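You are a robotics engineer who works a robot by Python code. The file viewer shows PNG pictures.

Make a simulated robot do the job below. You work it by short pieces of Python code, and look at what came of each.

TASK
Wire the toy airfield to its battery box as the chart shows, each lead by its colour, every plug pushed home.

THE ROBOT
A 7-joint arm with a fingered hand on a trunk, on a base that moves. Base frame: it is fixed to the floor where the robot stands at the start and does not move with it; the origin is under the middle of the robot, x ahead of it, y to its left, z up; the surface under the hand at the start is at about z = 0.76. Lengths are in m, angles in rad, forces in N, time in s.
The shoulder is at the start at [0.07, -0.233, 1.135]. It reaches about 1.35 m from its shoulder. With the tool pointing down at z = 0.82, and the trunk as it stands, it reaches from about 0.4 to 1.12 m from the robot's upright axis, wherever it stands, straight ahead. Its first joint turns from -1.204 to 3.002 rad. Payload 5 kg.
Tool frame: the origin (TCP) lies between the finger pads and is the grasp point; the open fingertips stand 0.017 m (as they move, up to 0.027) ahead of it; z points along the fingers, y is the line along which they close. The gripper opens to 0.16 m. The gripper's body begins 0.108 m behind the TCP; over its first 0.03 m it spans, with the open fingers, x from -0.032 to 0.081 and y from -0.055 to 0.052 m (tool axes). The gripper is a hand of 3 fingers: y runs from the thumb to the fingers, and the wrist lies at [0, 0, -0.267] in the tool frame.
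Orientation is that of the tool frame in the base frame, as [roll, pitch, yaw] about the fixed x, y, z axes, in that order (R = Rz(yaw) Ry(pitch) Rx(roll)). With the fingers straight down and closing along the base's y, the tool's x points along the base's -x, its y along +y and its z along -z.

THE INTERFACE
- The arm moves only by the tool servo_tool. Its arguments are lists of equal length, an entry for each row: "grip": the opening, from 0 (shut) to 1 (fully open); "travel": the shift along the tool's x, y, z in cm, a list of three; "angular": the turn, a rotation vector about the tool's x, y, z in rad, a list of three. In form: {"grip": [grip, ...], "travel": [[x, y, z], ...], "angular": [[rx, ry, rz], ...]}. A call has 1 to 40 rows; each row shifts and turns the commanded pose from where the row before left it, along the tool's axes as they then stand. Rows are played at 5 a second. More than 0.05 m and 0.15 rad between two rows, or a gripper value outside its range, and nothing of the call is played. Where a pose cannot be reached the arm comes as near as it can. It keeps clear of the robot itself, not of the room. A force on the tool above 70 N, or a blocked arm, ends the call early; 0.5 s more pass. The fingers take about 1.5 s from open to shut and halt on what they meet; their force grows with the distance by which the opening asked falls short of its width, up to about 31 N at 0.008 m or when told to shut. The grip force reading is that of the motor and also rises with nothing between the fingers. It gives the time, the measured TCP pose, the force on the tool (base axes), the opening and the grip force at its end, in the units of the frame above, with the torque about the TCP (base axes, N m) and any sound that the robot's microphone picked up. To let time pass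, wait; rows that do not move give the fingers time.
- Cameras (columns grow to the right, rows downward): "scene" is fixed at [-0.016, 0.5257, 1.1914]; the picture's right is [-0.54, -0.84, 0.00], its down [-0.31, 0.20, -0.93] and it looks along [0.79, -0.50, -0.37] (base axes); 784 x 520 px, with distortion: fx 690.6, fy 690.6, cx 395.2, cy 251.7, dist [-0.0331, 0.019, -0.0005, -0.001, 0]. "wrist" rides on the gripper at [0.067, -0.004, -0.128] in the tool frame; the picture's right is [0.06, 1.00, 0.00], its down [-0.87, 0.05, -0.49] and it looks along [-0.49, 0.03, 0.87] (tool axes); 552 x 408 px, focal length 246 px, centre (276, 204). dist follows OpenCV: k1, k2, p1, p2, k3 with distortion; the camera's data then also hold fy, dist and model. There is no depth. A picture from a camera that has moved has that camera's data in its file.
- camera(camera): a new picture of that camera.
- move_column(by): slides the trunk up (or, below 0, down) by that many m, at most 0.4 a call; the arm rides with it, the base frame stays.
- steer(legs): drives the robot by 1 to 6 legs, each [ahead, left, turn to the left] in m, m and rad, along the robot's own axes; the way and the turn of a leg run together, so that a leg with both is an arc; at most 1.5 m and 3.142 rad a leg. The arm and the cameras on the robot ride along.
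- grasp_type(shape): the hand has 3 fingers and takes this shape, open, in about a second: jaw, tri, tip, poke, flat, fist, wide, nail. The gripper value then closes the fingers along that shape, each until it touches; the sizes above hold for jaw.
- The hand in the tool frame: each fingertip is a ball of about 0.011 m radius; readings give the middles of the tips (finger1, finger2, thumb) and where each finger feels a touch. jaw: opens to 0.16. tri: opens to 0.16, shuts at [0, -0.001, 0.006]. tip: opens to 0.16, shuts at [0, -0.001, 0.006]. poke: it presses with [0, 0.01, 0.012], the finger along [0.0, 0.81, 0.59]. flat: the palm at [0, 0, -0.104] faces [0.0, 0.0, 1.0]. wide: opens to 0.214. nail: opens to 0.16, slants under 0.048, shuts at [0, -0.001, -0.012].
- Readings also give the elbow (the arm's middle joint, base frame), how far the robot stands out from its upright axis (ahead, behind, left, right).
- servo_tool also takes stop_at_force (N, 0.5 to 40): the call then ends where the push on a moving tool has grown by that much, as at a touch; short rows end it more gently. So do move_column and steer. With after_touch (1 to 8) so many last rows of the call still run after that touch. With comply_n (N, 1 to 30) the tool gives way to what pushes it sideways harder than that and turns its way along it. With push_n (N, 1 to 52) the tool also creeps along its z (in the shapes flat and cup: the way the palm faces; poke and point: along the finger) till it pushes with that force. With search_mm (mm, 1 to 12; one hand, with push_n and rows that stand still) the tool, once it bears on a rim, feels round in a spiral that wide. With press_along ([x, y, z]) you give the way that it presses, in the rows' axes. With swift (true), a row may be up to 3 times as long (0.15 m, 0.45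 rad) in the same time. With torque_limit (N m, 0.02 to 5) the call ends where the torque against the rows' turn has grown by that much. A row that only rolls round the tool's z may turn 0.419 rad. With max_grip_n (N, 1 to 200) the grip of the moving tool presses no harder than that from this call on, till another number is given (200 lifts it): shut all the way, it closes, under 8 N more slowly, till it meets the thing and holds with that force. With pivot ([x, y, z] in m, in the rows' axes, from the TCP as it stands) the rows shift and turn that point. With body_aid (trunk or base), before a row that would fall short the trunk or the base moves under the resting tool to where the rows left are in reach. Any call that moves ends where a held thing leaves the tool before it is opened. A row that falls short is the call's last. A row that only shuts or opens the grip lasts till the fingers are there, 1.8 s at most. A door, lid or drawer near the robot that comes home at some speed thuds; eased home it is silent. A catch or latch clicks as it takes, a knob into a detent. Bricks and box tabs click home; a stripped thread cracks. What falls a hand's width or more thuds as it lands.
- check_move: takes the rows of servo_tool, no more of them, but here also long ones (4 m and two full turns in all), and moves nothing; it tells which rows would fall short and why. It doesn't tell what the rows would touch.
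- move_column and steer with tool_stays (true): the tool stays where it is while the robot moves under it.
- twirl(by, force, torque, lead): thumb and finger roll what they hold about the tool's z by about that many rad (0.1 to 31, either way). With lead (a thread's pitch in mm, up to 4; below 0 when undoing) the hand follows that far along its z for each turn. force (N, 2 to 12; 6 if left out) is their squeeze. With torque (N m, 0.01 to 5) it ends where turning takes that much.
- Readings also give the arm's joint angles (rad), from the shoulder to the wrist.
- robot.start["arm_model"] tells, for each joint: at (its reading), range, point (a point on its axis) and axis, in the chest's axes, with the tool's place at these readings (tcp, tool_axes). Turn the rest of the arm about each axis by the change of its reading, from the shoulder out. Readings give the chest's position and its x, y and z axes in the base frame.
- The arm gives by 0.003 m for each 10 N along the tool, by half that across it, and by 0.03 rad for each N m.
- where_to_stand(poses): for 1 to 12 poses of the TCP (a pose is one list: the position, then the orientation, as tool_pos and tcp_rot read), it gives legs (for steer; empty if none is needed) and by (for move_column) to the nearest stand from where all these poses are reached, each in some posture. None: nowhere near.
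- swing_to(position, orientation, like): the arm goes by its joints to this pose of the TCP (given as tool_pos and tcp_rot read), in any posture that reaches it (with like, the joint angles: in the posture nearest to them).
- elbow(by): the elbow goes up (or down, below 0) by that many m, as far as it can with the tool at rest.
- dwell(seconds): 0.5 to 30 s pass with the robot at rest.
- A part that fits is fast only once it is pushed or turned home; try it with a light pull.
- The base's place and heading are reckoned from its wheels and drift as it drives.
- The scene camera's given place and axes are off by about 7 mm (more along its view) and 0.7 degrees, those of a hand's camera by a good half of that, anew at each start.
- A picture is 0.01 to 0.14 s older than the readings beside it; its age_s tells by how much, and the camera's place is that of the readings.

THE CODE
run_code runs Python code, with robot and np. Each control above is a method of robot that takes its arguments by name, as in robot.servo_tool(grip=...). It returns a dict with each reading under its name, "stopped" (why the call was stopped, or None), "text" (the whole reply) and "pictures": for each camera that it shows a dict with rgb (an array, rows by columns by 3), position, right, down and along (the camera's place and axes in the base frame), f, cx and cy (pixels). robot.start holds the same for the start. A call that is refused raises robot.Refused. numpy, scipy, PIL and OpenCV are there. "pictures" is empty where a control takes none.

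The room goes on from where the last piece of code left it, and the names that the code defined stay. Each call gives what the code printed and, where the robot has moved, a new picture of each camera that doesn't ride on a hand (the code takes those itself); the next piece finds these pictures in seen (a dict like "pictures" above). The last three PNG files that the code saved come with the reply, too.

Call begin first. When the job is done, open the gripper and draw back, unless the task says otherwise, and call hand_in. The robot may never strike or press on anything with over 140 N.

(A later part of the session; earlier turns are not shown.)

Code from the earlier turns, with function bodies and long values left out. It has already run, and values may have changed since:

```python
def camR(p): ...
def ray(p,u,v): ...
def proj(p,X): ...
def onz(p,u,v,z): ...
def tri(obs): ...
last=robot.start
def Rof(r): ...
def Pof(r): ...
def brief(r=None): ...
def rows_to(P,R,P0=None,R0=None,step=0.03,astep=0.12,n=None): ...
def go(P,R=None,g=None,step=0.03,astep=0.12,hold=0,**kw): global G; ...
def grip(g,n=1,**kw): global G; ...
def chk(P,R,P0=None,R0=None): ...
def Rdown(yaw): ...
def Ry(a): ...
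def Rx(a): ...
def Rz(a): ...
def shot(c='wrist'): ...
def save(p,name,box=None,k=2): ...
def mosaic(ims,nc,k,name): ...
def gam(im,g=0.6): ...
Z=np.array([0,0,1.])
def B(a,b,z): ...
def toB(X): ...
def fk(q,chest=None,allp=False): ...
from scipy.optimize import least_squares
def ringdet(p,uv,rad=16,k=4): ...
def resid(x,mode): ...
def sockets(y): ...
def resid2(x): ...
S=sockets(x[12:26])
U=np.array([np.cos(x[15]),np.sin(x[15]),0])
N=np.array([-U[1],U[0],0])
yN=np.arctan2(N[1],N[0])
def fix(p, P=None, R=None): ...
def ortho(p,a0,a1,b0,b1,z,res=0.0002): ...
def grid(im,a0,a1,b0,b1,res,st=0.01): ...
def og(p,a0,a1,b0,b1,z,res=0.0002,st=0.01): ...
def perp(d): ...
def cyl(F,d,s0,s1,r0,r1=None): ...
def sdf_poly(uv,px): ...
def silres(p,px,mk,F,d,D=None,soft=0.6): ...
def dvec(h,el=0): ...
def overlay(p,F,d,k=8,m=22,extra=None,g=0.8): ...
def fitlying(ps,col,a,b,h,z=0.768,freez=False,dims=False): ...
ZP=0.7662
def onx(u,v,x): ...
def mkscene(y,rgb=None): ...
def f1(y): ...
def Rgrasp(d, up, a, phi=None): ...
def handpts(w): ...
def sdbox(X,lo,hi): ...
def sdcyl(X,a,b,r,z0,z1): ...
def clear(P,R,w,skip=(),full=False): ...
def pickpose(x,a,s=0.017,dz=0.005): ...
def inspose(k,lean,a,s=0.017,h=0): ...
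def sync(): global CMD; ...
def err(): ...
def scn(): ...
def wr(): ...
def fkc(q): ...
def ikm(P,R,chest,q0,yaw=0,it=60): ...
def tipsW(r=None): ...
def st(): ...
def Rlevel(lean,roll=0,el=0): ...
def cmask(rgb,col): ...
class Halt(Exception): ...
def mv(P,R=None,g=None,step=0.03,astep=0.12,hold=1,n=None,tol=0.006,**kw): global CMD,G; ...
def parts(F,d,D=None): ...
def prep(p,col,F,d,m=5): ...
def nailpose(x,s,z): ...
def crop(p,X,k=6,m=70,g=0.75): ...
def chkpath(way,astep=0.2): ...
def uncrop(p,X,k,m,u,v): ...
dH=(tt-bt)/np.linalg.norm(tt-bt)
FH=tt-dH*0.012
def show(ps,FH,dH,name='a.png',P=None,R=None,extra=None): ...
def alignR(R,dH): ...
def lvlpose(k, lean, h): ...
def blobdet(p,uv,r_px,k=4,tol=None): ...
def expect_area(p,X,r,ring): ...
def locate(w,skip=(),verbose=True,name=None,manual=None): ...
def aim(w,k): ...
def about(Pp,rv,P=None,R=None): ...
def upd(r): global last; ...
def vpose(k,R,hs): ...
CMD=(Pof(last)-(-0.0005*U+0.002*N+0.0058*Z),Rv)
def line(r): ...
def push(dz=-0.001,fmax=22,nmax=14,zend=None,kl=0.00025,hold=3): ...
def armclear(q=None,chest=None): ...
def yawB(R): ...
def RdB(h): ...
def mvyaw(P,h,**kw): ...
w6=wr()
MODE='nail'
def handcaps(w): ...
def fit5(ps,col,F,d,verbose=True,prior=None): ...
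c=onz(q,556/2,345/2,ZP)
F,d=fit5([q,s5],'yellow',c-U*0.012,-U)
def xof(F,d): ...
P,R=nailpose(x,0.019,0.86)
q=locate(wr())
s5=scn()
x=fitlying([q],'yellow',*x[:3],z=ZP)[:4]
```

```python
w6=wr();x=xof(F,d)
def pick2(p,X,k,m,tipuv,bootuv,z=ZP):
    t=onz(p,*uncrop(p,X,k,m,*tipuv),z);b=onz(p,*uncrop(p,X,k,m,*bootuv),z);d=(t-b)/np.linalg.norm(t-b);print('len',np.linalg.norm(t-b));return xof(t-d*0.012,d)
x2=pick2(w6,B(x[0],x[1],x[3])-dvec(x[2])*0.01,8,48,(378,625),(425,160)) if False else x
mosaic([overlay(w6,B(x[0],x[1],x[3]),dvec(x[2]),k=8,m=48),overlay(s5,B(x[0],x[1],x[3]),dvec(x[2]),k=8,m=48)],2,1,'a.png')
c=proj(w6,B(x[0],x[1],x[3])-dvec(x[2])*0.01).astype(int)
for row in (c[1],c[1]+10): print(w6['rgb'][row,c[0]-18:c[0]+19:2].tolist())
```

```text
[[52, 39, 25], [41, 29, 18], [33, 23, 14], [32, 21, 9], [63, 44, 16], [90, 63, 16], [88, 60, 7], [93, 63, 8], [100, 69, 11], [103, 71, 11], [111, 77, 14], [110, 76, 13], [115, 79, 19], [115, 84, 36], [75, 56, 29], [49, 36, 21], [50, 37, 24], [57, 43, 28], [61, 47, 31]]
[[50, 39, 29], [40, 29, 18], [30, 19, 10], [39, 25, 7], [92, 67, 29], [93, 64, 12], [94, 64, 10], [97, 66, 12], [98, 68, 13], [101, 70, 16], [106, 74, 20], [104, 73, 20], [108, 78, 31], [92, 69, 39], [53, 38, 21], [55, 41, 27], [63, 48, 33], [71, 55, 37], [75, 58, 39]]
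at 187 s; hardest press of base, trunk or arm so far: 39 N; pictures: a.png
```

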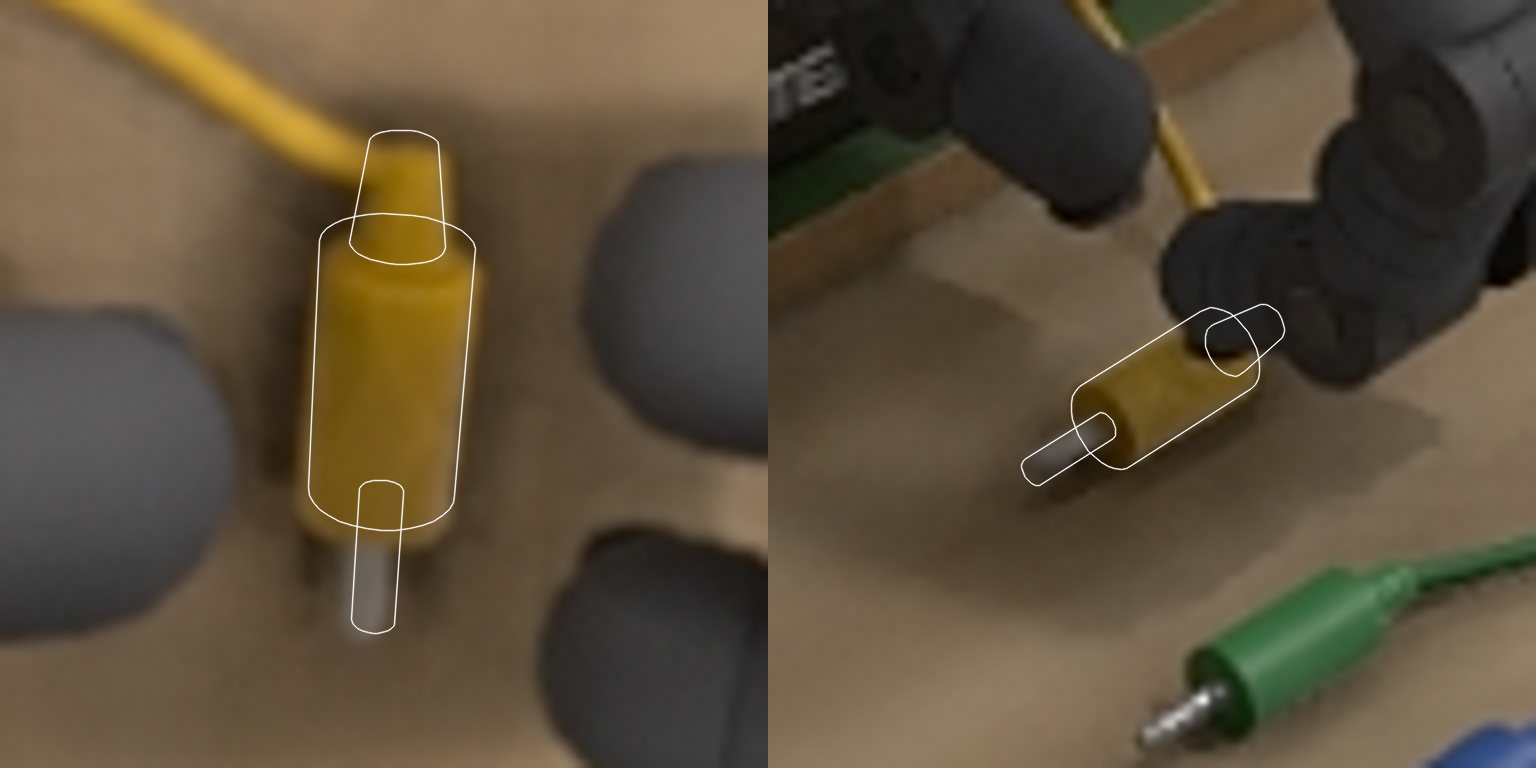

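```python
def nailgrab(x,s=0.019,lift=0.024):
    P,R=nailpose(x,s,0.768)
    mv(P,R,step=0.005,hold=2,stop_at_force=5)
    e=Pof(last)-P;err()
    Pc=P-e*[0.8,0.8,0]
    r=mv(Pc-Z*0.013,step=0.0015,hold=0,stop_at_force=2.5);line(r)
    if not r['stopped'] or abs(r['tool_pos'][2]-0.760)>0.0028: st();raise Halt('touch height')
    r=grip(0.0,3,max_grip_n=5,push_n=3);sync();line(r)
    r=mv(CMD[0]+Z*lift,step=0.008,hold=2);line(r)
    r=grip(0.0,3,max_grip_n=12);st()
x=np.array([0.0245,-0.1143,np.pi+0.01,ZP])
nailgrab(x)
w3=wr();s5=scn()
mosaic([crop(w3,w3['tcp']),crop(s5,w3['tcp'],12,35)],2,1,'a.png')
for ln in (-70,-80):
    P,R=lvlpose('5',ln,0.05);print(ln,chkpath([(B(0.09,-0.10,0.86),CMD[1]),(B(0.14,-0.06,0.89),R),(P,R),(P-Z*0.06,R)]))
```

```text
meas-cmd mm (a,b,z) [ 0.5  0.7 -0.3] rot [-0.0096  0.006   0.0007]
STOPPED stopped in row 9: the force on the tool changed by as much as was asked; the commanded pos
   pos [  44.4 -115.3  758.7] cmdz 758.7 F [-0.1, -1.3, -0.5] T [0.01, -0.03, 0.01] gf 0.0 op 0.0232 None
   pos [  46.1 -114.9  758.5] cmdz 758.5 F [-0.16, 0.2, 2.59] T [0.04, 0.0, 0.0] gf 5.4 op 0.0068 [[0.0132, 0.004, -0.0092], [-0.0146, 0.0059, -0.0084], [-0.0004, -0.0086, -0.0091]]
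   pos [  44.3 -115.7  781.1] cmdz 782.5 F [-0.25, -0.4, 0.04] T [-0.02, -0.01, -0.02] gf 5.3 op 0.0065 [[0.0132, 0.0045, -0.0095], [-0.014, 0.0044, -0.0108], [-0.0014, -0.0065, -0.0103]]
t 194.6 pos [0.6127, 0.2709, 0.781] rot [3.132, -0.006, -1.2] F [0.3, 0.2, -0.5] T [0.03, -0.02, 0.0] open 0.0043 gf 12.3 stop None
   tips [[0.015, 0.0103, -0.0125], [-0.0156, 0.0111, -0.0114], [0.0, -0.0141, -0.0138]] q [1.637, -0.19, -2.101, 1.557, -1.035, 0.075, -0.194] {'mean force': [-0.05, -0.11, -0.39], 'touch': [[0.014, 0.0029, -0.0094], [-0.0148, 0.004, -0.0087], [-0.0001, -0.0069, -0.0099]], "joints allow a turn about the tool's z of": [3.316, -2.967], 'hardest press of base, trunk or arm so far': '39 N'}
   tipsB [[0.0592, -0.1258, 0.7937], [0.0286, -0.1269, 0.7924], [0.0439, -0.1015, 0.7947]]
-70 (18, 'would fall short: row 11, 12, 14, 15, 16, 17, 18 (row 11: joint 2, 5 at its end (1 is at the shoulder); short by 0.005 m and 0.209 rad; another posture of the arm reaches the last pose; with body_aid the robot looks for a place from which the rows are in reach)')
-80 (18, 'would fall short: row 10, 11, 12, 13, 14, 15, 16, 17, 18 (row 10: joint 2, 5 at its end (1 is at the shoulder); short by 0.004 m and 0.175 rad; another posture of the arm reaches the last pose; with body_aid the robot looks for a place from which the rows are in reach)')
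at 195 s; hardest press of base, trunk or arm so far: 39 N; pictures: scene, a.png
```

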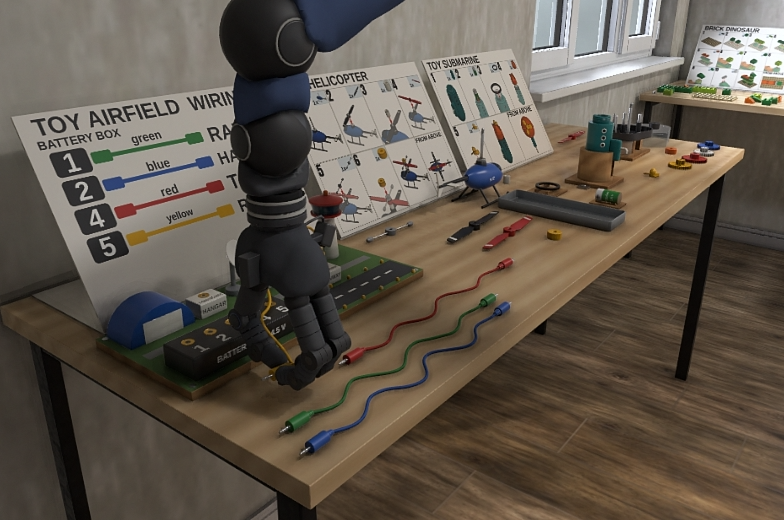

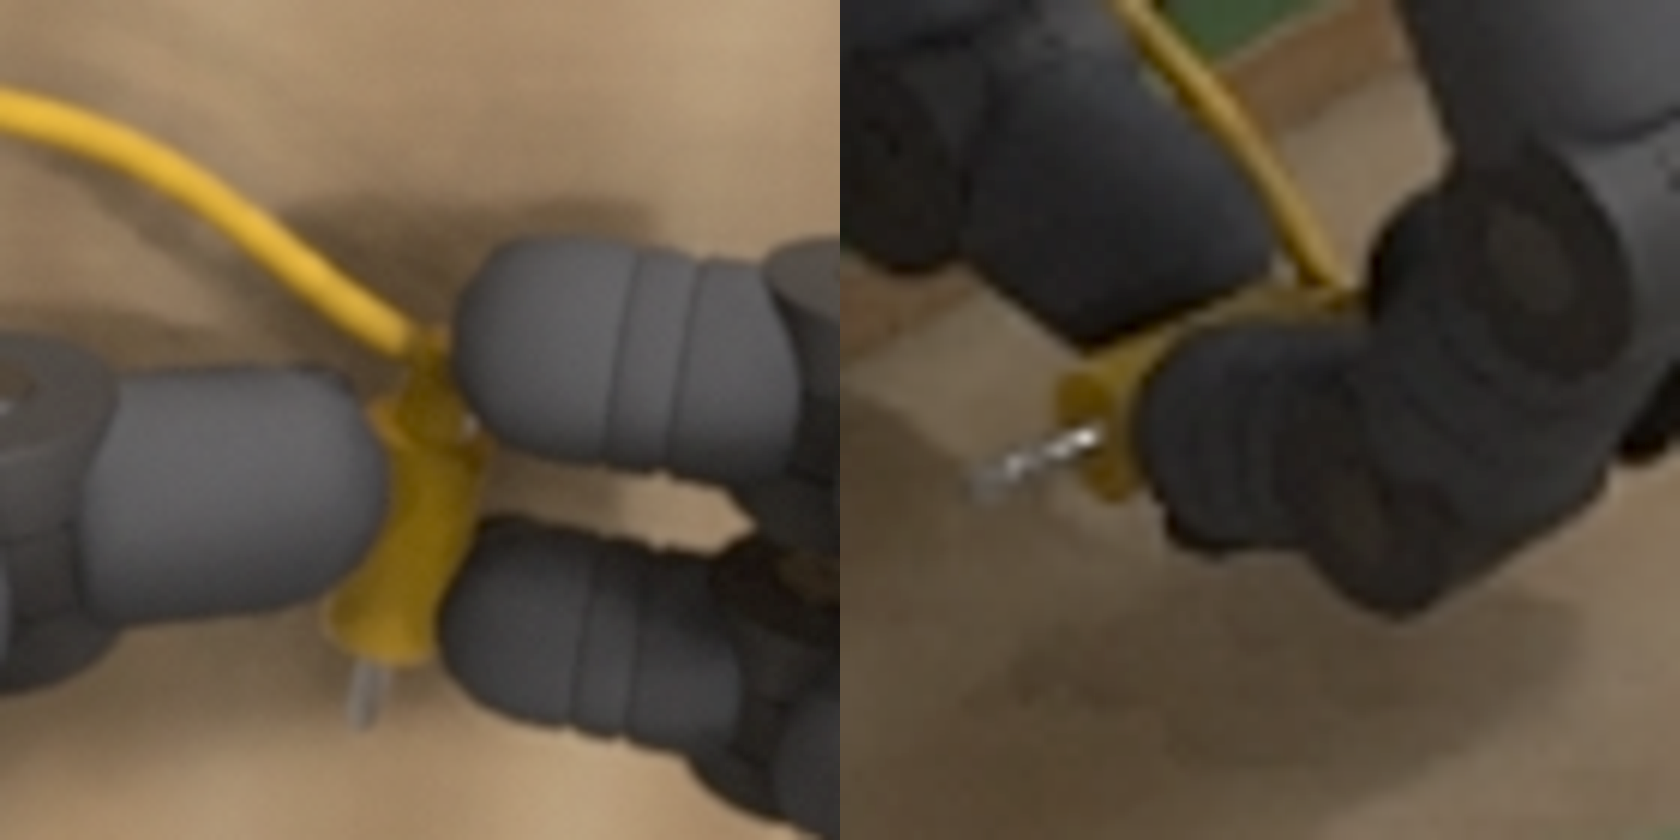

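```python
mv(B(0.08,-0.115,0.85),step=0.015);line(last)
r=upd(robot.move_column(by=-0.27,tool_stays=True));st();err();print(last['chest position'])
for ln in (-60,-70,-80,-90):
    P,R=lvlpose('5',ln,0.05);print(ln,chkpath([(B(0.14,-0.04,0.89),R),(P,R),(P-Z*0.06,R)]))
```

```text
pos [  77.4 -116.5  850.3] cmdz 850.0 F [-0.4, 0.4, -0.6] T [0.0, 0.01, -0.02] gf 8.5 op 0.0028 [[0.0118, 0.0031, -0.0044], [-0.0139, 0.0038, -0.0092], [-0.0019, -0.0071, -0.0091]]
t 201.1 pos [0.6262, 0.2386, 0.8511] rot [3.134, -0.004, -1.2] F [1.0, 0.8, -0.3] T [0.04, 0.01, 0.03] open 0.0029 gf 8.3 stop None
   tips [[0.0154, 0.0102, -0.0114], [-0.0154, 0.0121, -0.0114], [0.0004, -0.0146, -0.0124]] q [2.033, -0.037, -1.826, 1.728, -1.234, 0.417, -0.168] {'touch': [[0.013, 0.0031, -0.0047], [-0.0141, 0.0037, -0.0089], [-0.0024, -0.0073, -0.0092]], 'hardest press of base, trunk or arm so far': '39 N'}
   tipsB [[0.0946, -0.1245, 0.8626], [0.0638, -0.1267, 0.8625], [0.0793, -0.0998, 0.8634]]
   meas-cmd mm (a,b,z) [-0.9  0.5  1.1] rot [ 0.002 -0.002 -0.   ]
[0.0063, -0.0007, 1.0797]
-60 (16, 'would fall short: row 11, 12, 13, 14, 15, 16 (row 11: joint 3 at its end (1 is at the shoulder); short by 0.003 m and 0.087 rad; another posture of the arm reaches the last pose; with body_aid the robot looks for a place from which the rows are in reach)')
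-70 (15, 'would fall short: row 13, 14, 15 (row 13: joint 2, 3, 5 at its end (1 is at the shoulder); short by 0.035 m and 0.0 rad; another posture of the arm reaches the last pose; with body_aid the robot looks for a place from which the rows are in reach)')
-80 (15, "would fall short: row 10, 11, 12, 13, 14, 15 (row 10: the arm would meet the robot's body; short by 0.011 m and 0.227 rad; another posture of the arm reaches the last pose; with body_aid the robot looks for a place from which the rows are in reach)")
-90 (14, "would fall short: row 8, 9, 10, 11, 12, 13, 14 (row 8: the arm would meet the robot's body; short by 0.011 m and 0.227 rad; another posture of the arm reaches the last pose; with body_aid the robot looks for a place from which the rows are in reach)")
at 201 s; hardest press of base, trunk or arm so far: 39 N; pictures: scene
```

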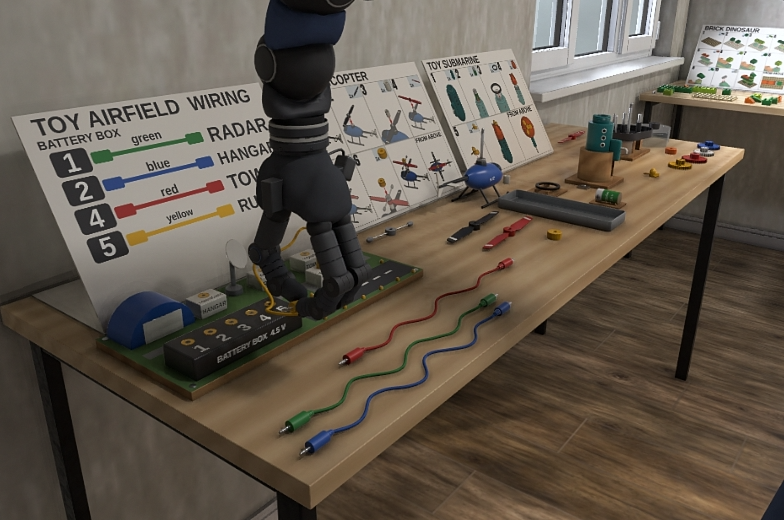

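```python
r=upd(robot.move_column(by=0.27,tool_stays=True));err()
r=grip(0.0,3,max_grip_n=12);line(r)
mv(B(0.14,-0.12,1.01),step=0.02);line(last)
s_a=scn()
mvyaw(B(0.17,-0.12,1.01),-np.pi/2);line(last);s_b=scn()
mvyaw(B(0.20,-0.13,1.01),-np.pi+0.25);st();s_c=scn()
mosaic([p['rgb'][0:400,130:480] for p in (s_a,s_b,s_c)],3,1.5,'a.png')
for ln in (-70,-80,-90):
    P,R=lvlpose('5',ln,0.05);print(ln,chkpath([(B(0.19,-0.09,0.96),Rlevel(np.radians(-50))),(P,R),(P-Z*0.06,R)]))
```

```text
meas-cmd mm (a,b,z) [-1.  -1.4 -1.3] rot [ 0.009 -0.001  0.001]
   pos [  79.  -116.4  849.1] cmdz 850.0 F [-0.01, -0.11, -0.19] T [-0.01, -0.01, 0.02] gf 8.7 op 0.0029 [[0.0116, 0.0029, -0.0041], [-0.0142, 0.0037, -0.0089], [-0.0023, -0.007, -0.0087]]
   pos [ 139.5 -120.3 1008.3] cmdz 1010.0 F [0.0, -0.4, -0.6] T [-0.01, 0.01, -0.03] gf 8.0 op 0.0029 [[0.0118, 0.0025, -0.0054], [-0.0137, 0.0028, -0.0088], [-0.0012, -0.0066, -0.0091]]
   pos [ 169.6 -121.9 1009.4] cmdz 1010.0 F [-0.3, 0.0, 0.4] T [-0.02, 0.02, 0.02] gf 12.1 op 0.0028 [[0.0118, 0.0038, -0.0047], [-0.0141, 0.0028, -0.0088], [-0.0027, -0.0073, -0.0094]]
t 214.5 pos [0.6526, 0.1203, 1.0094] rot [3.133, -0.002, 2.184] F [0.5, 0.2, 0.3] T [0.02, 0.02, 0.0] open 0.0021 gf 12.7 stop None
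   tips [[0.0154, 0.0102, -0.0114], [-0.0153, 0.0111, -0.0132], [0.0004, -0.0146, -0.0124]] q [1.878, 0.155, -1.904, 1.864, -1.211, 0.197, 2.655] {'touch': [[0.0124, 0.0037, -0.0047], [-0.0139, 0.0034, -0.009], [-0.0016, -0.0066, -0.0081]], "joints allow a turn about the tool's z of": [0.349, -5.934], 'hardest press of base, trunk or arm so far': '39 N'}
   tipsB [[0.1817, -0.1257, 1.0209], [0.2112, -0.1172, 1.0227], [0.2024, -0.146, 1.0217]]
-70 (15, 'every row is in reach')
-80 (15, 'every row is in reach')
-90 (16, 'every row is in reach')
at 214 s; hardest press of base, trunk or arm so far: 39 N; pictures: scene, a.png
```

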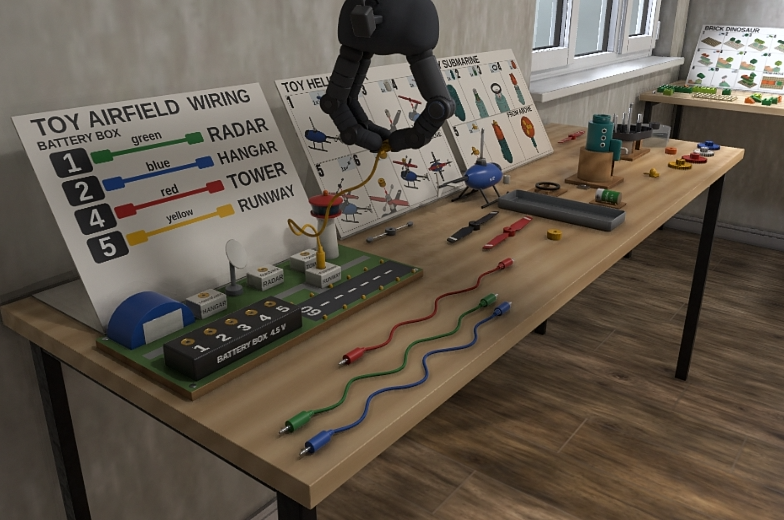

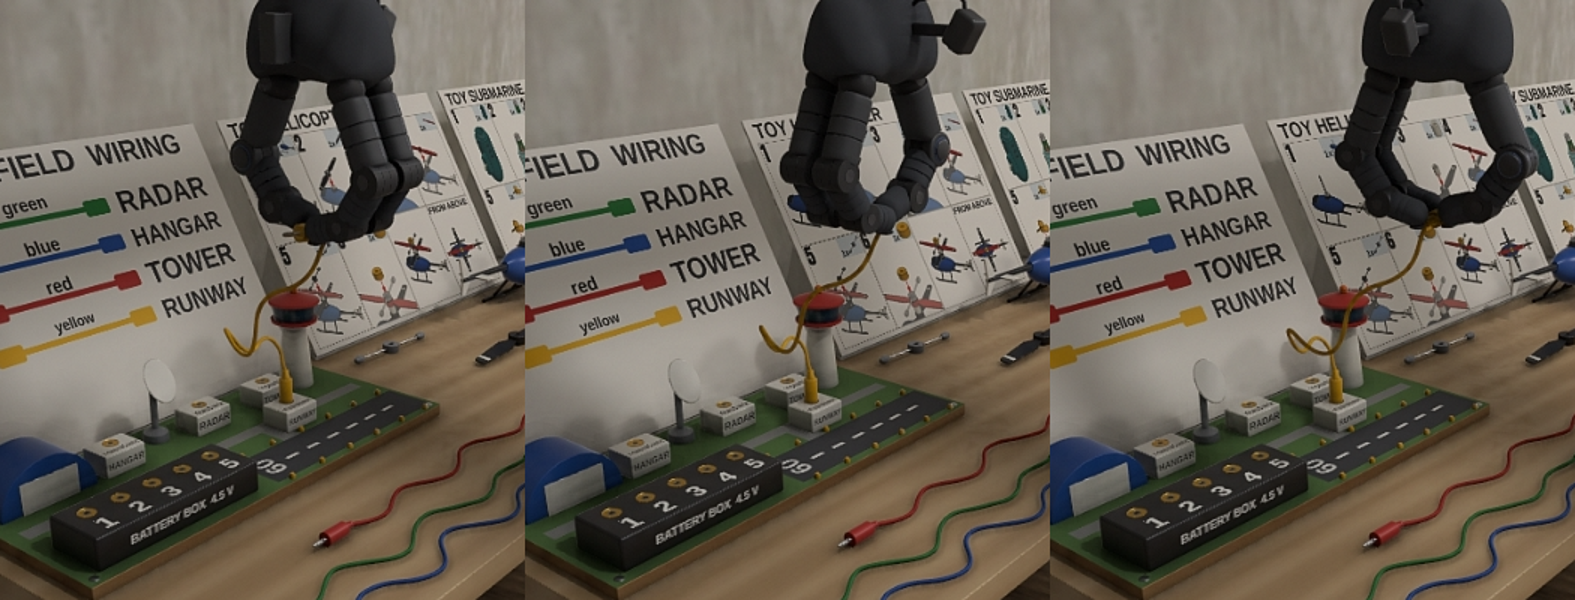

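```python
mv(B(0.19,-0.12,0.94),Rlevel(np.radians(-48)),astep=0.1,hold=3);st();err()
w5=wr();s5=scn();T5=w5['tcp'];R5=w5['R']
mosaic([crop(w5,T5),crop(s5,T5,12,35)],2,1,'a.png')
```

```text
t 219.0 pos [0.6582, 0.1325, 0.9404] rot [0.934, -1.563, -2.983] F [-0.4, 0.9, -0.4] T [-0.02, 0.01, -0.03] open 0.0021 gf 11.9 stop None
   tips [[0.0154, 0.0102, -0.0114], [-0.0153, 0.0111, -0.0132], [0.0004, -0.0146, -0.0124]] q [0.864, 0.737, -1.665, 2.032, 0.396, -0.079, 2.41] {'mean force': [0.1, -0.13, 0.35], 'touch': [[0.013, 0.0027, -0.0037], [-0.0139, 0.0029, -0.0091], [-0.0017, -0.0069, -0.0079]], "joints allow a turn about the tool's z of": [0.698, -5.585], 'hardest press of base, trunk or arm so far': '39 N'}
   tipsB [[0.2049, -0.1239, 0.9558], [0.2068, -0.1244, 0.9251], [0.1871, -0.1411, 0.9407]]
   meas-cmd mm (a,b,z) [-0.3 -2.1  0.4] rot [-0.0019  0.0046 -0.0063]
at 219 s; hardest press of base, trunk or arm so far: 39 N; pictures: scene, a.png
```

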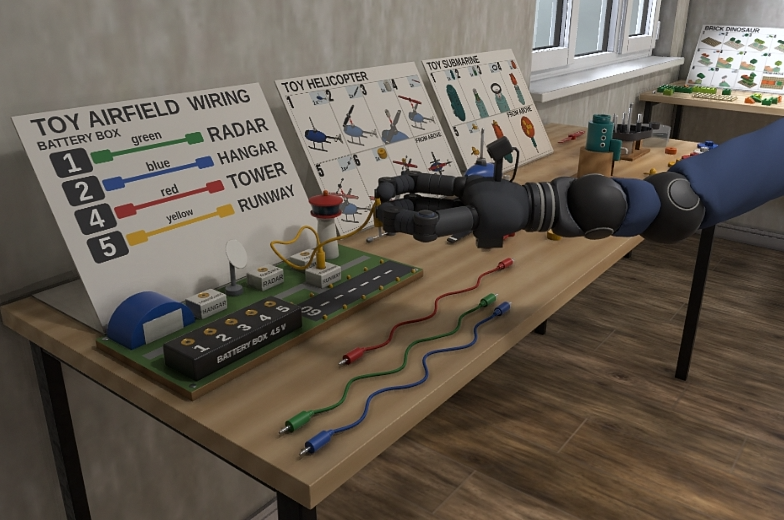

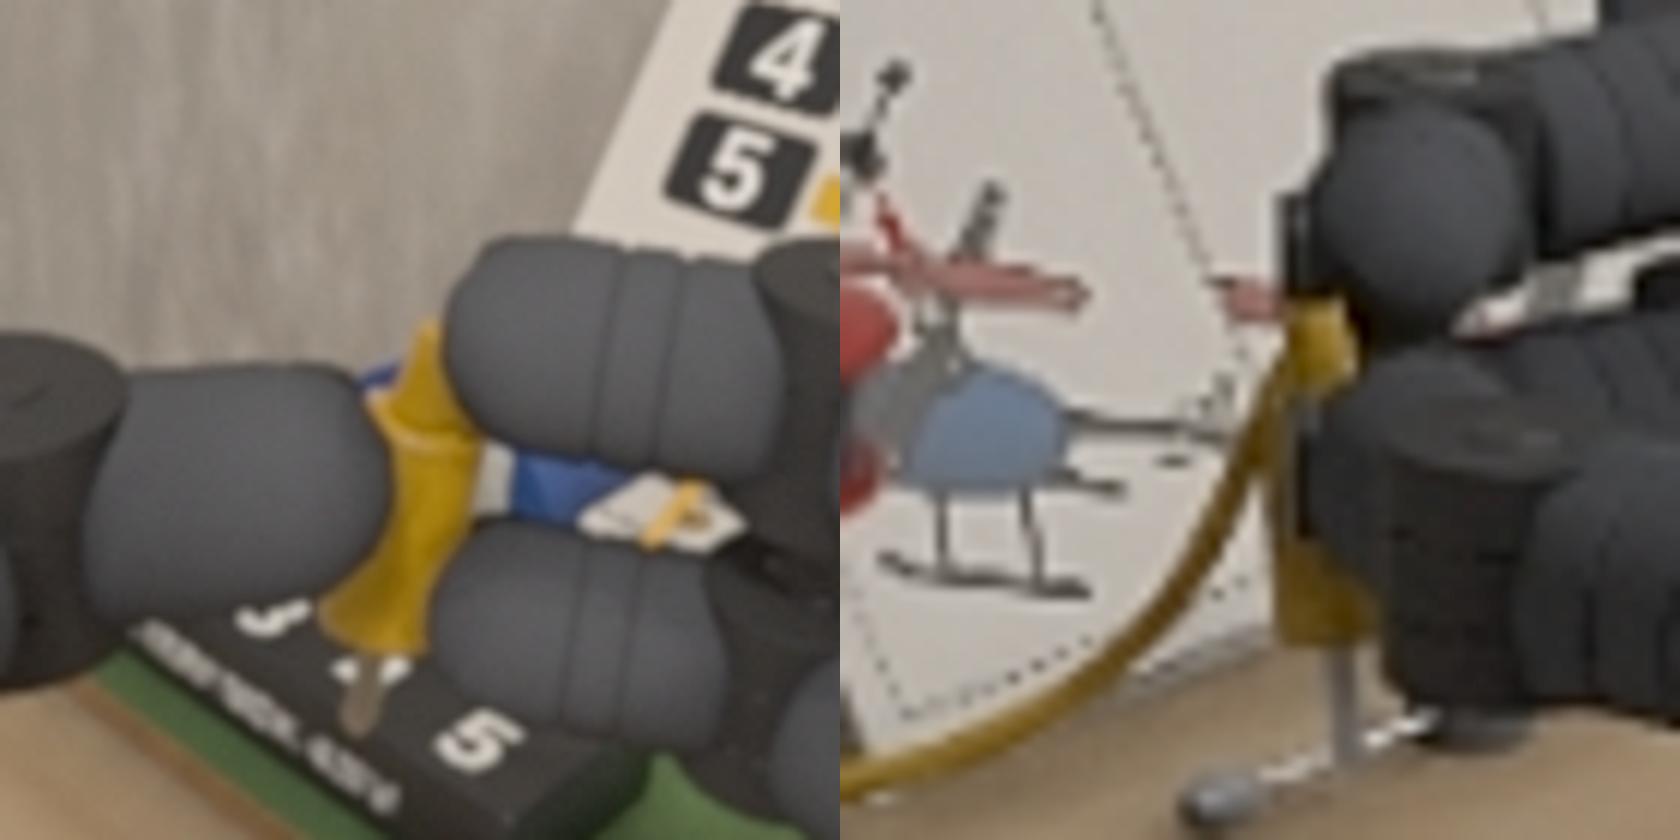

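```python
def inhand(w,s,wt_,st_,wb,sb):
    global FH,dH
    T5=w['tcp'];R5=w['R']
    tipc,e1=tri([(w,*uncrop(w,T5,6,70,*wt_)),(s,*uncrop(s,T5,12,35,*st_))])
    boot,e2=tri([(w,*uncrop(w,T5,6,70,*wb)),(s,*uncrop(s,T5,12,35,*sb))])
    tt=R5.T@(tipc-T5);bt=R5.T@(boot-T5);print(tt,e1,bt,e2,np.linalg.norm(tt-bt))
    dH=(tt-bt)/np.linalg.norm(tt-bt);FH=tt-dH*0.012;print('dH',dH,'FH',FH)
inhand(w5,s5,(358,718),(508,748),(437,335),(472,308))
show([w5,s5],FH,dH)
K='5';LN=-75
P,R=lvlpose(K,LN,0.035)
print(chkpath([(P,R),(P-Z*0.045,R)]))
mv(P,R,step=0.012,astep=0.08,hold=2);err();print(armclear(),clear(P-Z*0.042,R,0.004))
w6=wr();save(w6,'w.png')
```

```text
[-0.0314 -0.0054 -0.008 ] [0.0006 0.0006] [ 0.0124  0.0001 -0.0043] [0.0004 0.0004] 0.04437015029777872
dH [-0.9889 -0.1242 -0.0821] FH [-0.0196 -0.0039 -0.007 ]
(4, 'every row is in reach')
   meas-cmd mm (a,b,z) [-1.9 -1.9 -1.5] rot [ 0.0048  0.0056 -0.0002]
([np.float64(0.1084), np.float64(0.0877), np.float64(0.0906)], array([ 0.233, -0.336,  0.819]), array([ 0.195, -0.255,  0.85 ])) {'table': (3.8, 11), 'bat': (4.1, 3), 'board': (29.8, 5), 'boxRUNWAY': (63.9, 5)}
at 222 s; hardest press of base, trunk or arm so far: 39 N; pictures: scene, a.png, w.png
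```

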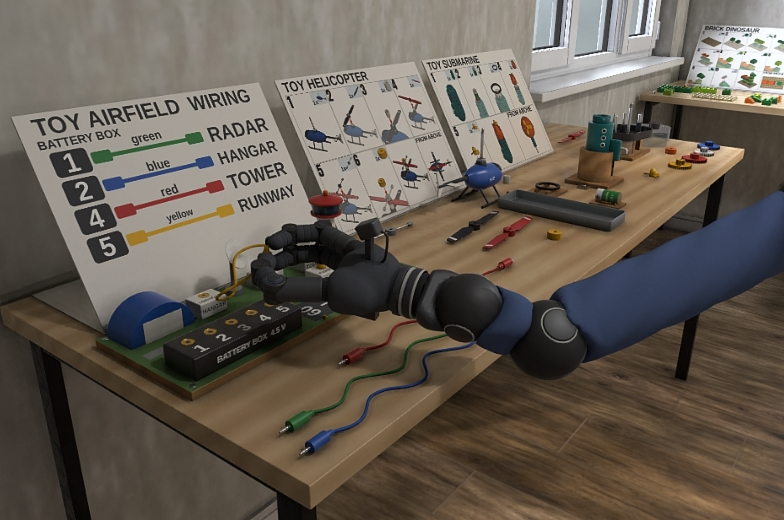

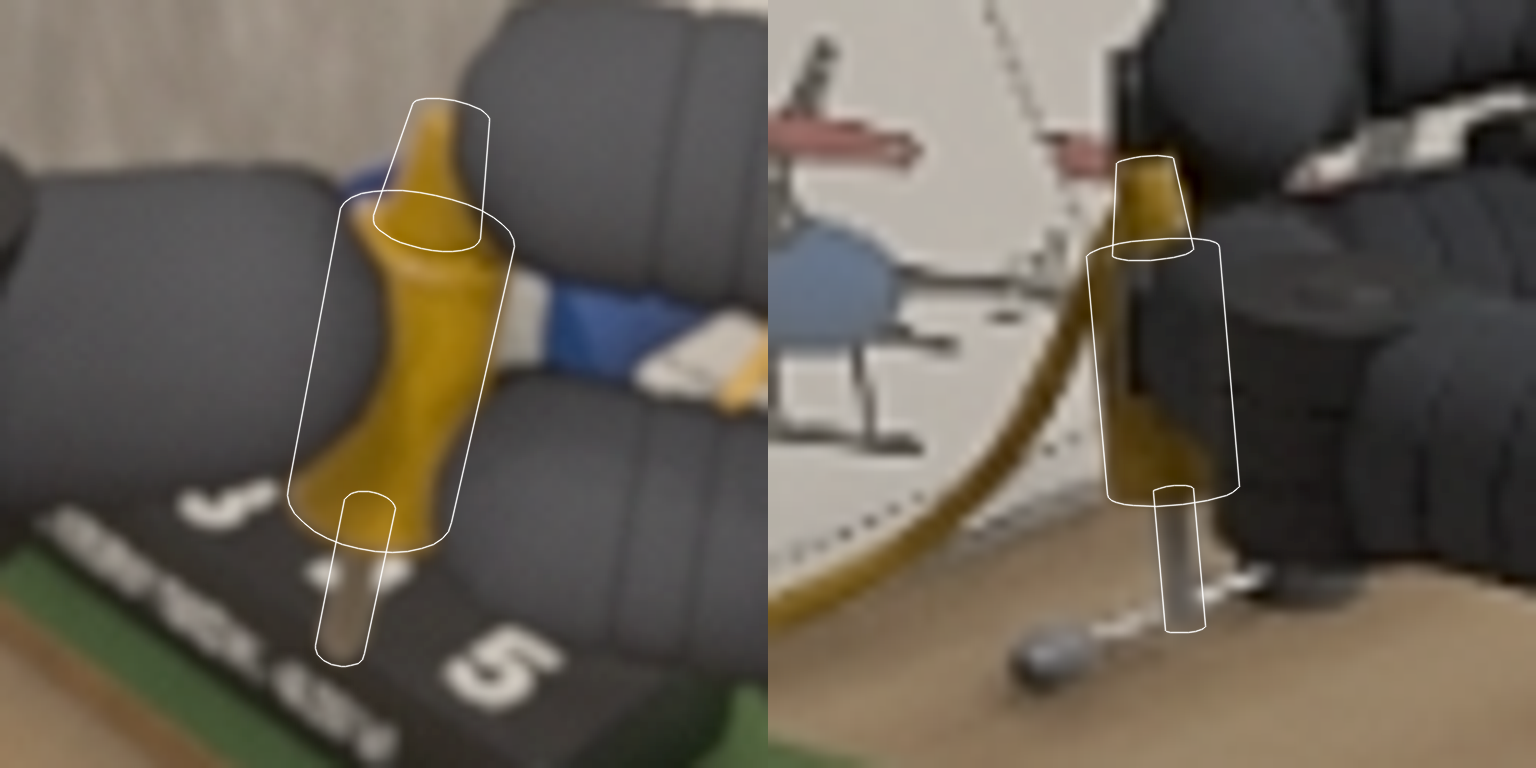

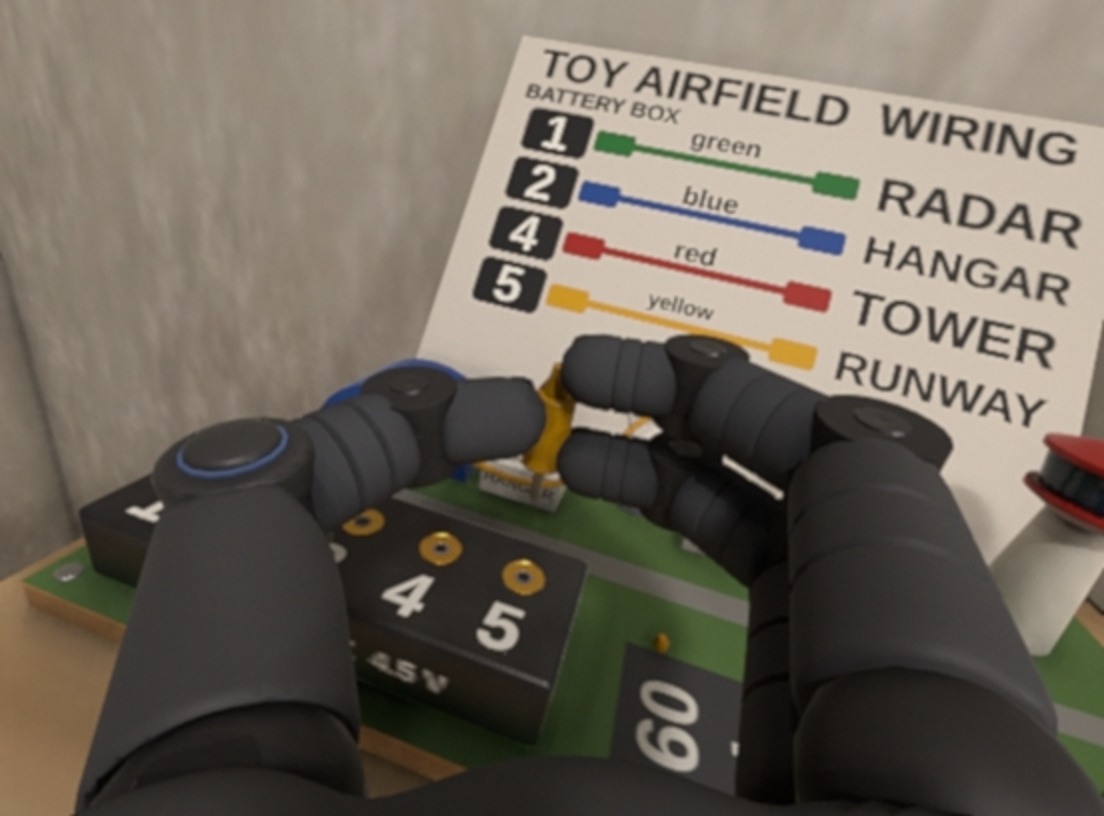

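```python
def lvlpose(k,lean,h,maxdown=0.02):
    dd=dH.copy();dd[2]=max(dd[2],-maxdown);dd/=np.linalg.norm(dd)
    R=alignR(Rlevel(np.radians(lean)),dd);return S[k]+Z*h-R@(FH+dH*0.014),R
LN=-85
P,R=lvlpose(K,LN,0.02)
print(chkpath([(P,R),(P-Z*0.03,R)]))
mv(P,R,step=0.008,astep=0.05,hold=2);err();print(armclear(),clear(P-Z*0.027,R,0.004))
w6=wr();q=locate(w6);t=aim(q,K)
mv(CMD[0]-t+Z*0.005,step=0.004,hold=3);err();print(armclear())
w6=wr();q=locate(w6);t=aim(q,K);s5=scn()
show([q,s5],FH,dH,extra=[S[K]]);save(w6,'w.png')
```

```text
(2, 'every row is in reach')
   meas-cmd mm (a,b,z) [-1.2 -2.5  0.4] rot [ 0.0042  0.0073 -0.0009]
([np.float64(0.1135), np.float64(0.091), np.float64(0.093)], array([ 0.174, -0.344,  0.814]), array([ 0.15 , -0.261,  0.852])) {'bat': (4.5, 3), 'table': (19.7, 11), 'board': (34.2, 8), 'hangar': (75.5, 3)}
   locate d(a,b,z)mm [1.  0.8 0.7] rot [-0.0016 -0.0006  0.002 ] [('4', 1.34, [0.0, -0.1]), ('5', 1.34, [-0.0, -0.0]), ('L00', np.float64(1.26), [0.2, -0.2]), ('L01', np.float64(1.11), [0.1, 0.3]), ('L41', np.float64(0.75), [-0.2, 0.6])]
   tip-socket (a,b,z) mm [-1.  -0.7 20.3] tilt [ 0.004 -0.056]
   meas-cmd mm (a,b,z) [-1.7 -0.5  0.1] rot [-0.0008  0.0068  0.    ]
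([np.float64(0.1068), np.float64(0.0764), np.float64(0.0773)], array([ 0.174, -0.344,  0.801]), array([ 0.151, -0.259,  0.837]))
   locate d(a,b,z)mm [1.4 0.2 0.6] rot [-0.002  -0.0013 -0.0013] [('1', 1.31, [0.1, 0.3]), ('4', 1.06, [-0.6, -1.1]), ('5', 1.25, [0.1, -0.0]), ('L00', np.float64(1.21), [0.4, -0.2]), ('L01', np.float64(1.03), [0.0, 0.5]), ('L41', np.float64(1.04), [0.0, 0.5])]
   tip-socket (a,b,z) mm [-0.4  0.8  5. ] tilt [ 0.005 -0.056]
at 225 s; hardest press of base, trunk or arm so far: 39 N; pictures: scene, a.png, w.png
```

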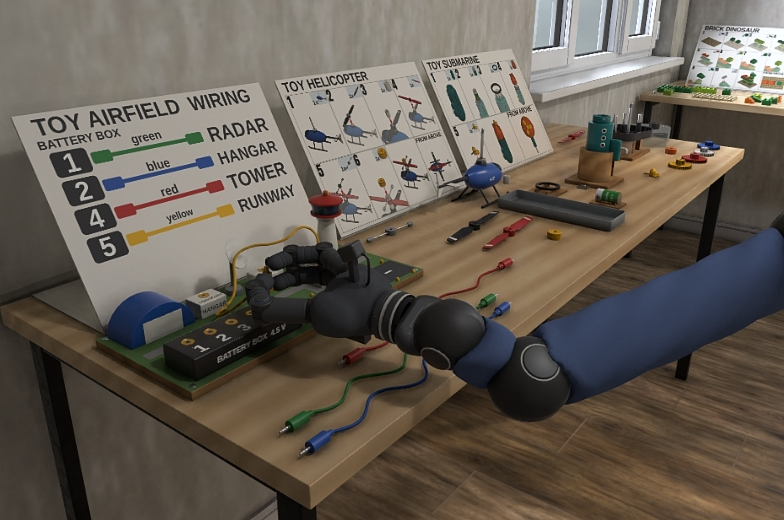

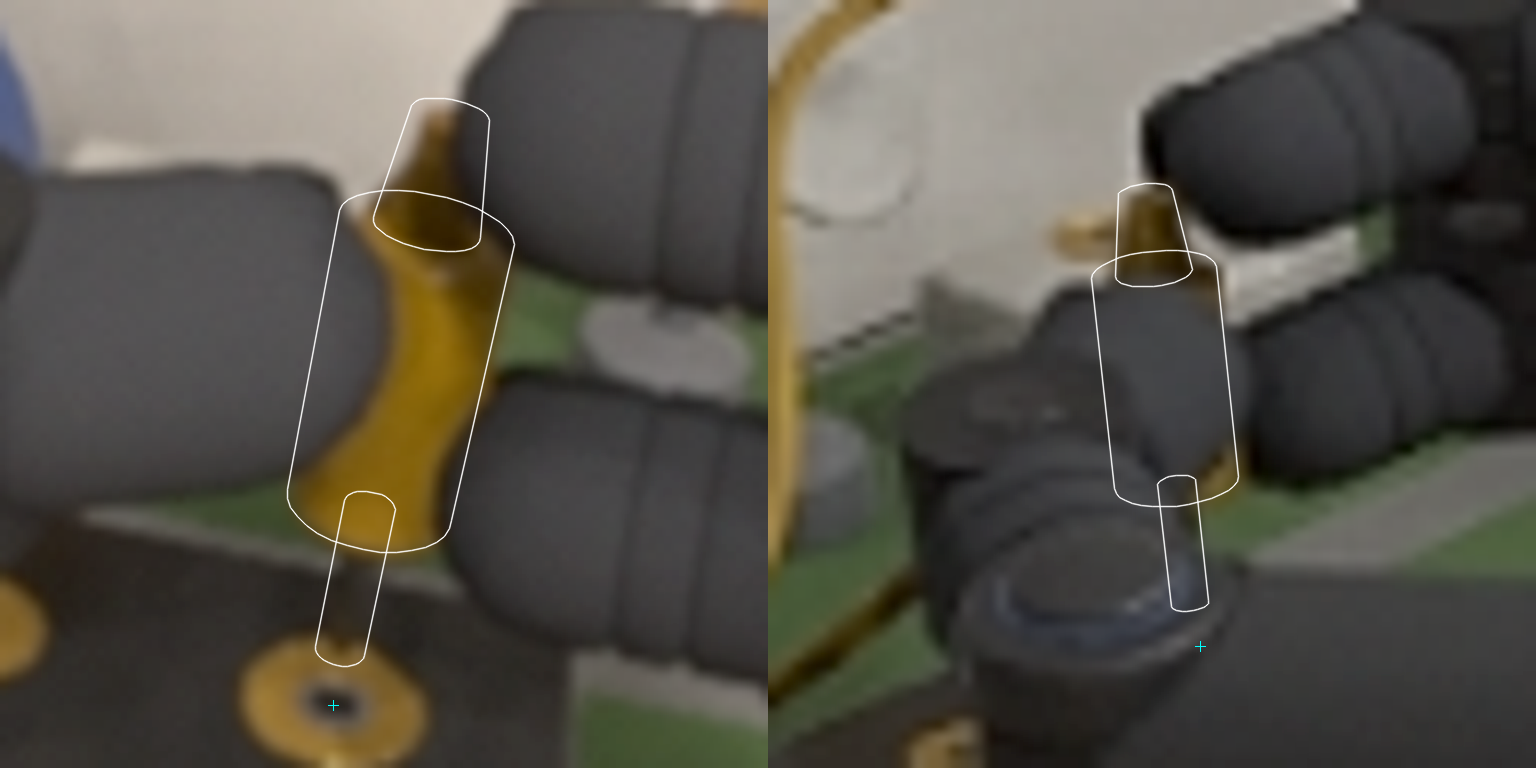

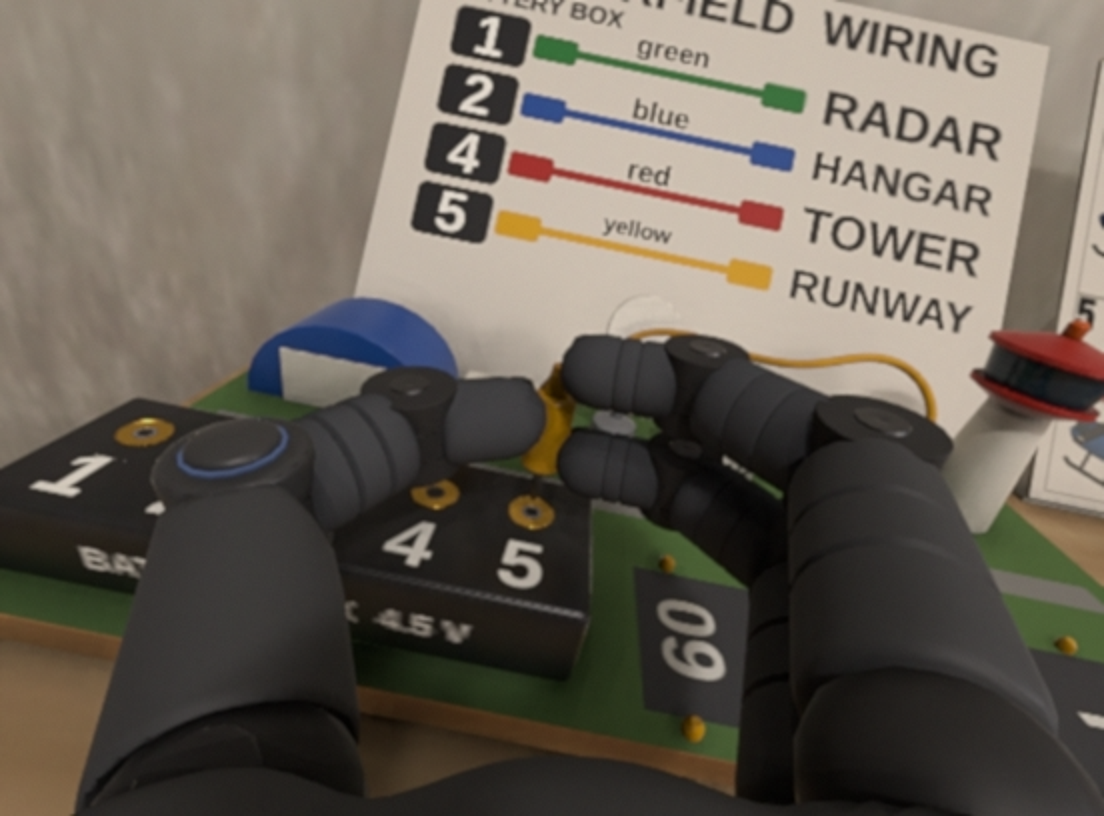

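```python
def depth():
    return (S[K]-(Pof(last)+Rof(last)@(FH+dH*0.014)))[2]
def enter(t,fmax=7.5,dmax=0.0072):
    mv(CMD[0]-t+Z*0.0015,step=0.002,hold=2);
    w6=wr();q=locate(w6,verbose=False);t=aim(q,K);dz0=depth()+t[2]
    mv(CMD[0]-t*[0.8,0.8,0],n=1,hold=1)
    for i in range(20):
        F=np.array(last.get('mean force',[0,0,0]));lat=F*[1,1,0]*0.00025*(np.linalg.norm(F[:2])>0.9)
        r=mv(CMD[0]-Z*0.001+np.clip(lat,-0.0007,0.0007),n=1,hold=3,tol=0.012);dp=depth()-dz0
        print('   depth',round(dp*1000,1),'F',r['mean force'],'gf',r['gripper_force'],'arm',armclear()[0][1])
        if r['mean force'][2]>(fmax if dp>0.0025 else 4) or dp>dmax or armclear()[0][1]<0.0605: break
enter(t+U*0.0004)
w6=wr();q=locate(w6,skip=[K]);t=aim(q,K);s5=scn()
show([q,s5],FH,dH,extra=[S[K]])
```

```text
tip-socket (a,b,z) mm [-0.5 -1.2  1.3] tilt [ 0.006 -0.056]
   depth 0.4 F [0.08, 0.14, -0.3] gf 12.3 arm 0.0722
   depth 1.7 F [-0.48, -0.23, 0.26] gf 12.0 arm 0.071
   depth 1.8 F [-0.3, 0.06, 0.85] gf 11.9 arm 0.0711
   depth 1.9 F [-0.74, -0.52, 0.36] gf 12.2 arm 0.071
   depth 3.7 F [-0.59, 0.38, 1.36] gf 11.6 arm 0.0693
   depth 3.8 F [-0.39, -0.34, 2.55] gf 11.5 arm 0.0695
   depth 5.4 F [-0.45, 1.14, 4.17] gf 11.8 arm 0.0678
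   depth 6.6 F [-0.69, 0.62, 3.15] gf 12.1 arm 0.0665
   depth 6.8 F [-0.14, 0.86, 2.84] gf 11.9 arm 0.0665
   depth 6.7 F [-1.09, -0.66, 4.07] gf 11.7 arm 0.0674
   depth 6.7 F [-2.23, 0.34, 5.99] gf 11.8 arm 0.0667
   depth 7.1 F [-1.26, 0.47, 8.15] gf 12.0 arm 0.0671
   locate d(a,b,z)mm [ 0.6 -0.3 -0. ] rot [-0.0006 -0.0011 -0.0007] [('1', 1.3, [0.0, 0.0]), ('HANGAR', 0.91, [-0.1, 0.0]), ('L00', np.float64(1.2), [0.2, -0.4]), ('L01', np.float64(1.2), [-0.4, 0.4]), ('L41', np.float64(1.06), [0.2, 0.1])]
   tip-socket (a,b,z) mm [ 0.1 -0.3 -7.6] tilt [ 0.002 -0.055]
at 237 s; hardest press of base, trunk or arm so far: 39 N; pictures: scene, a.png
```

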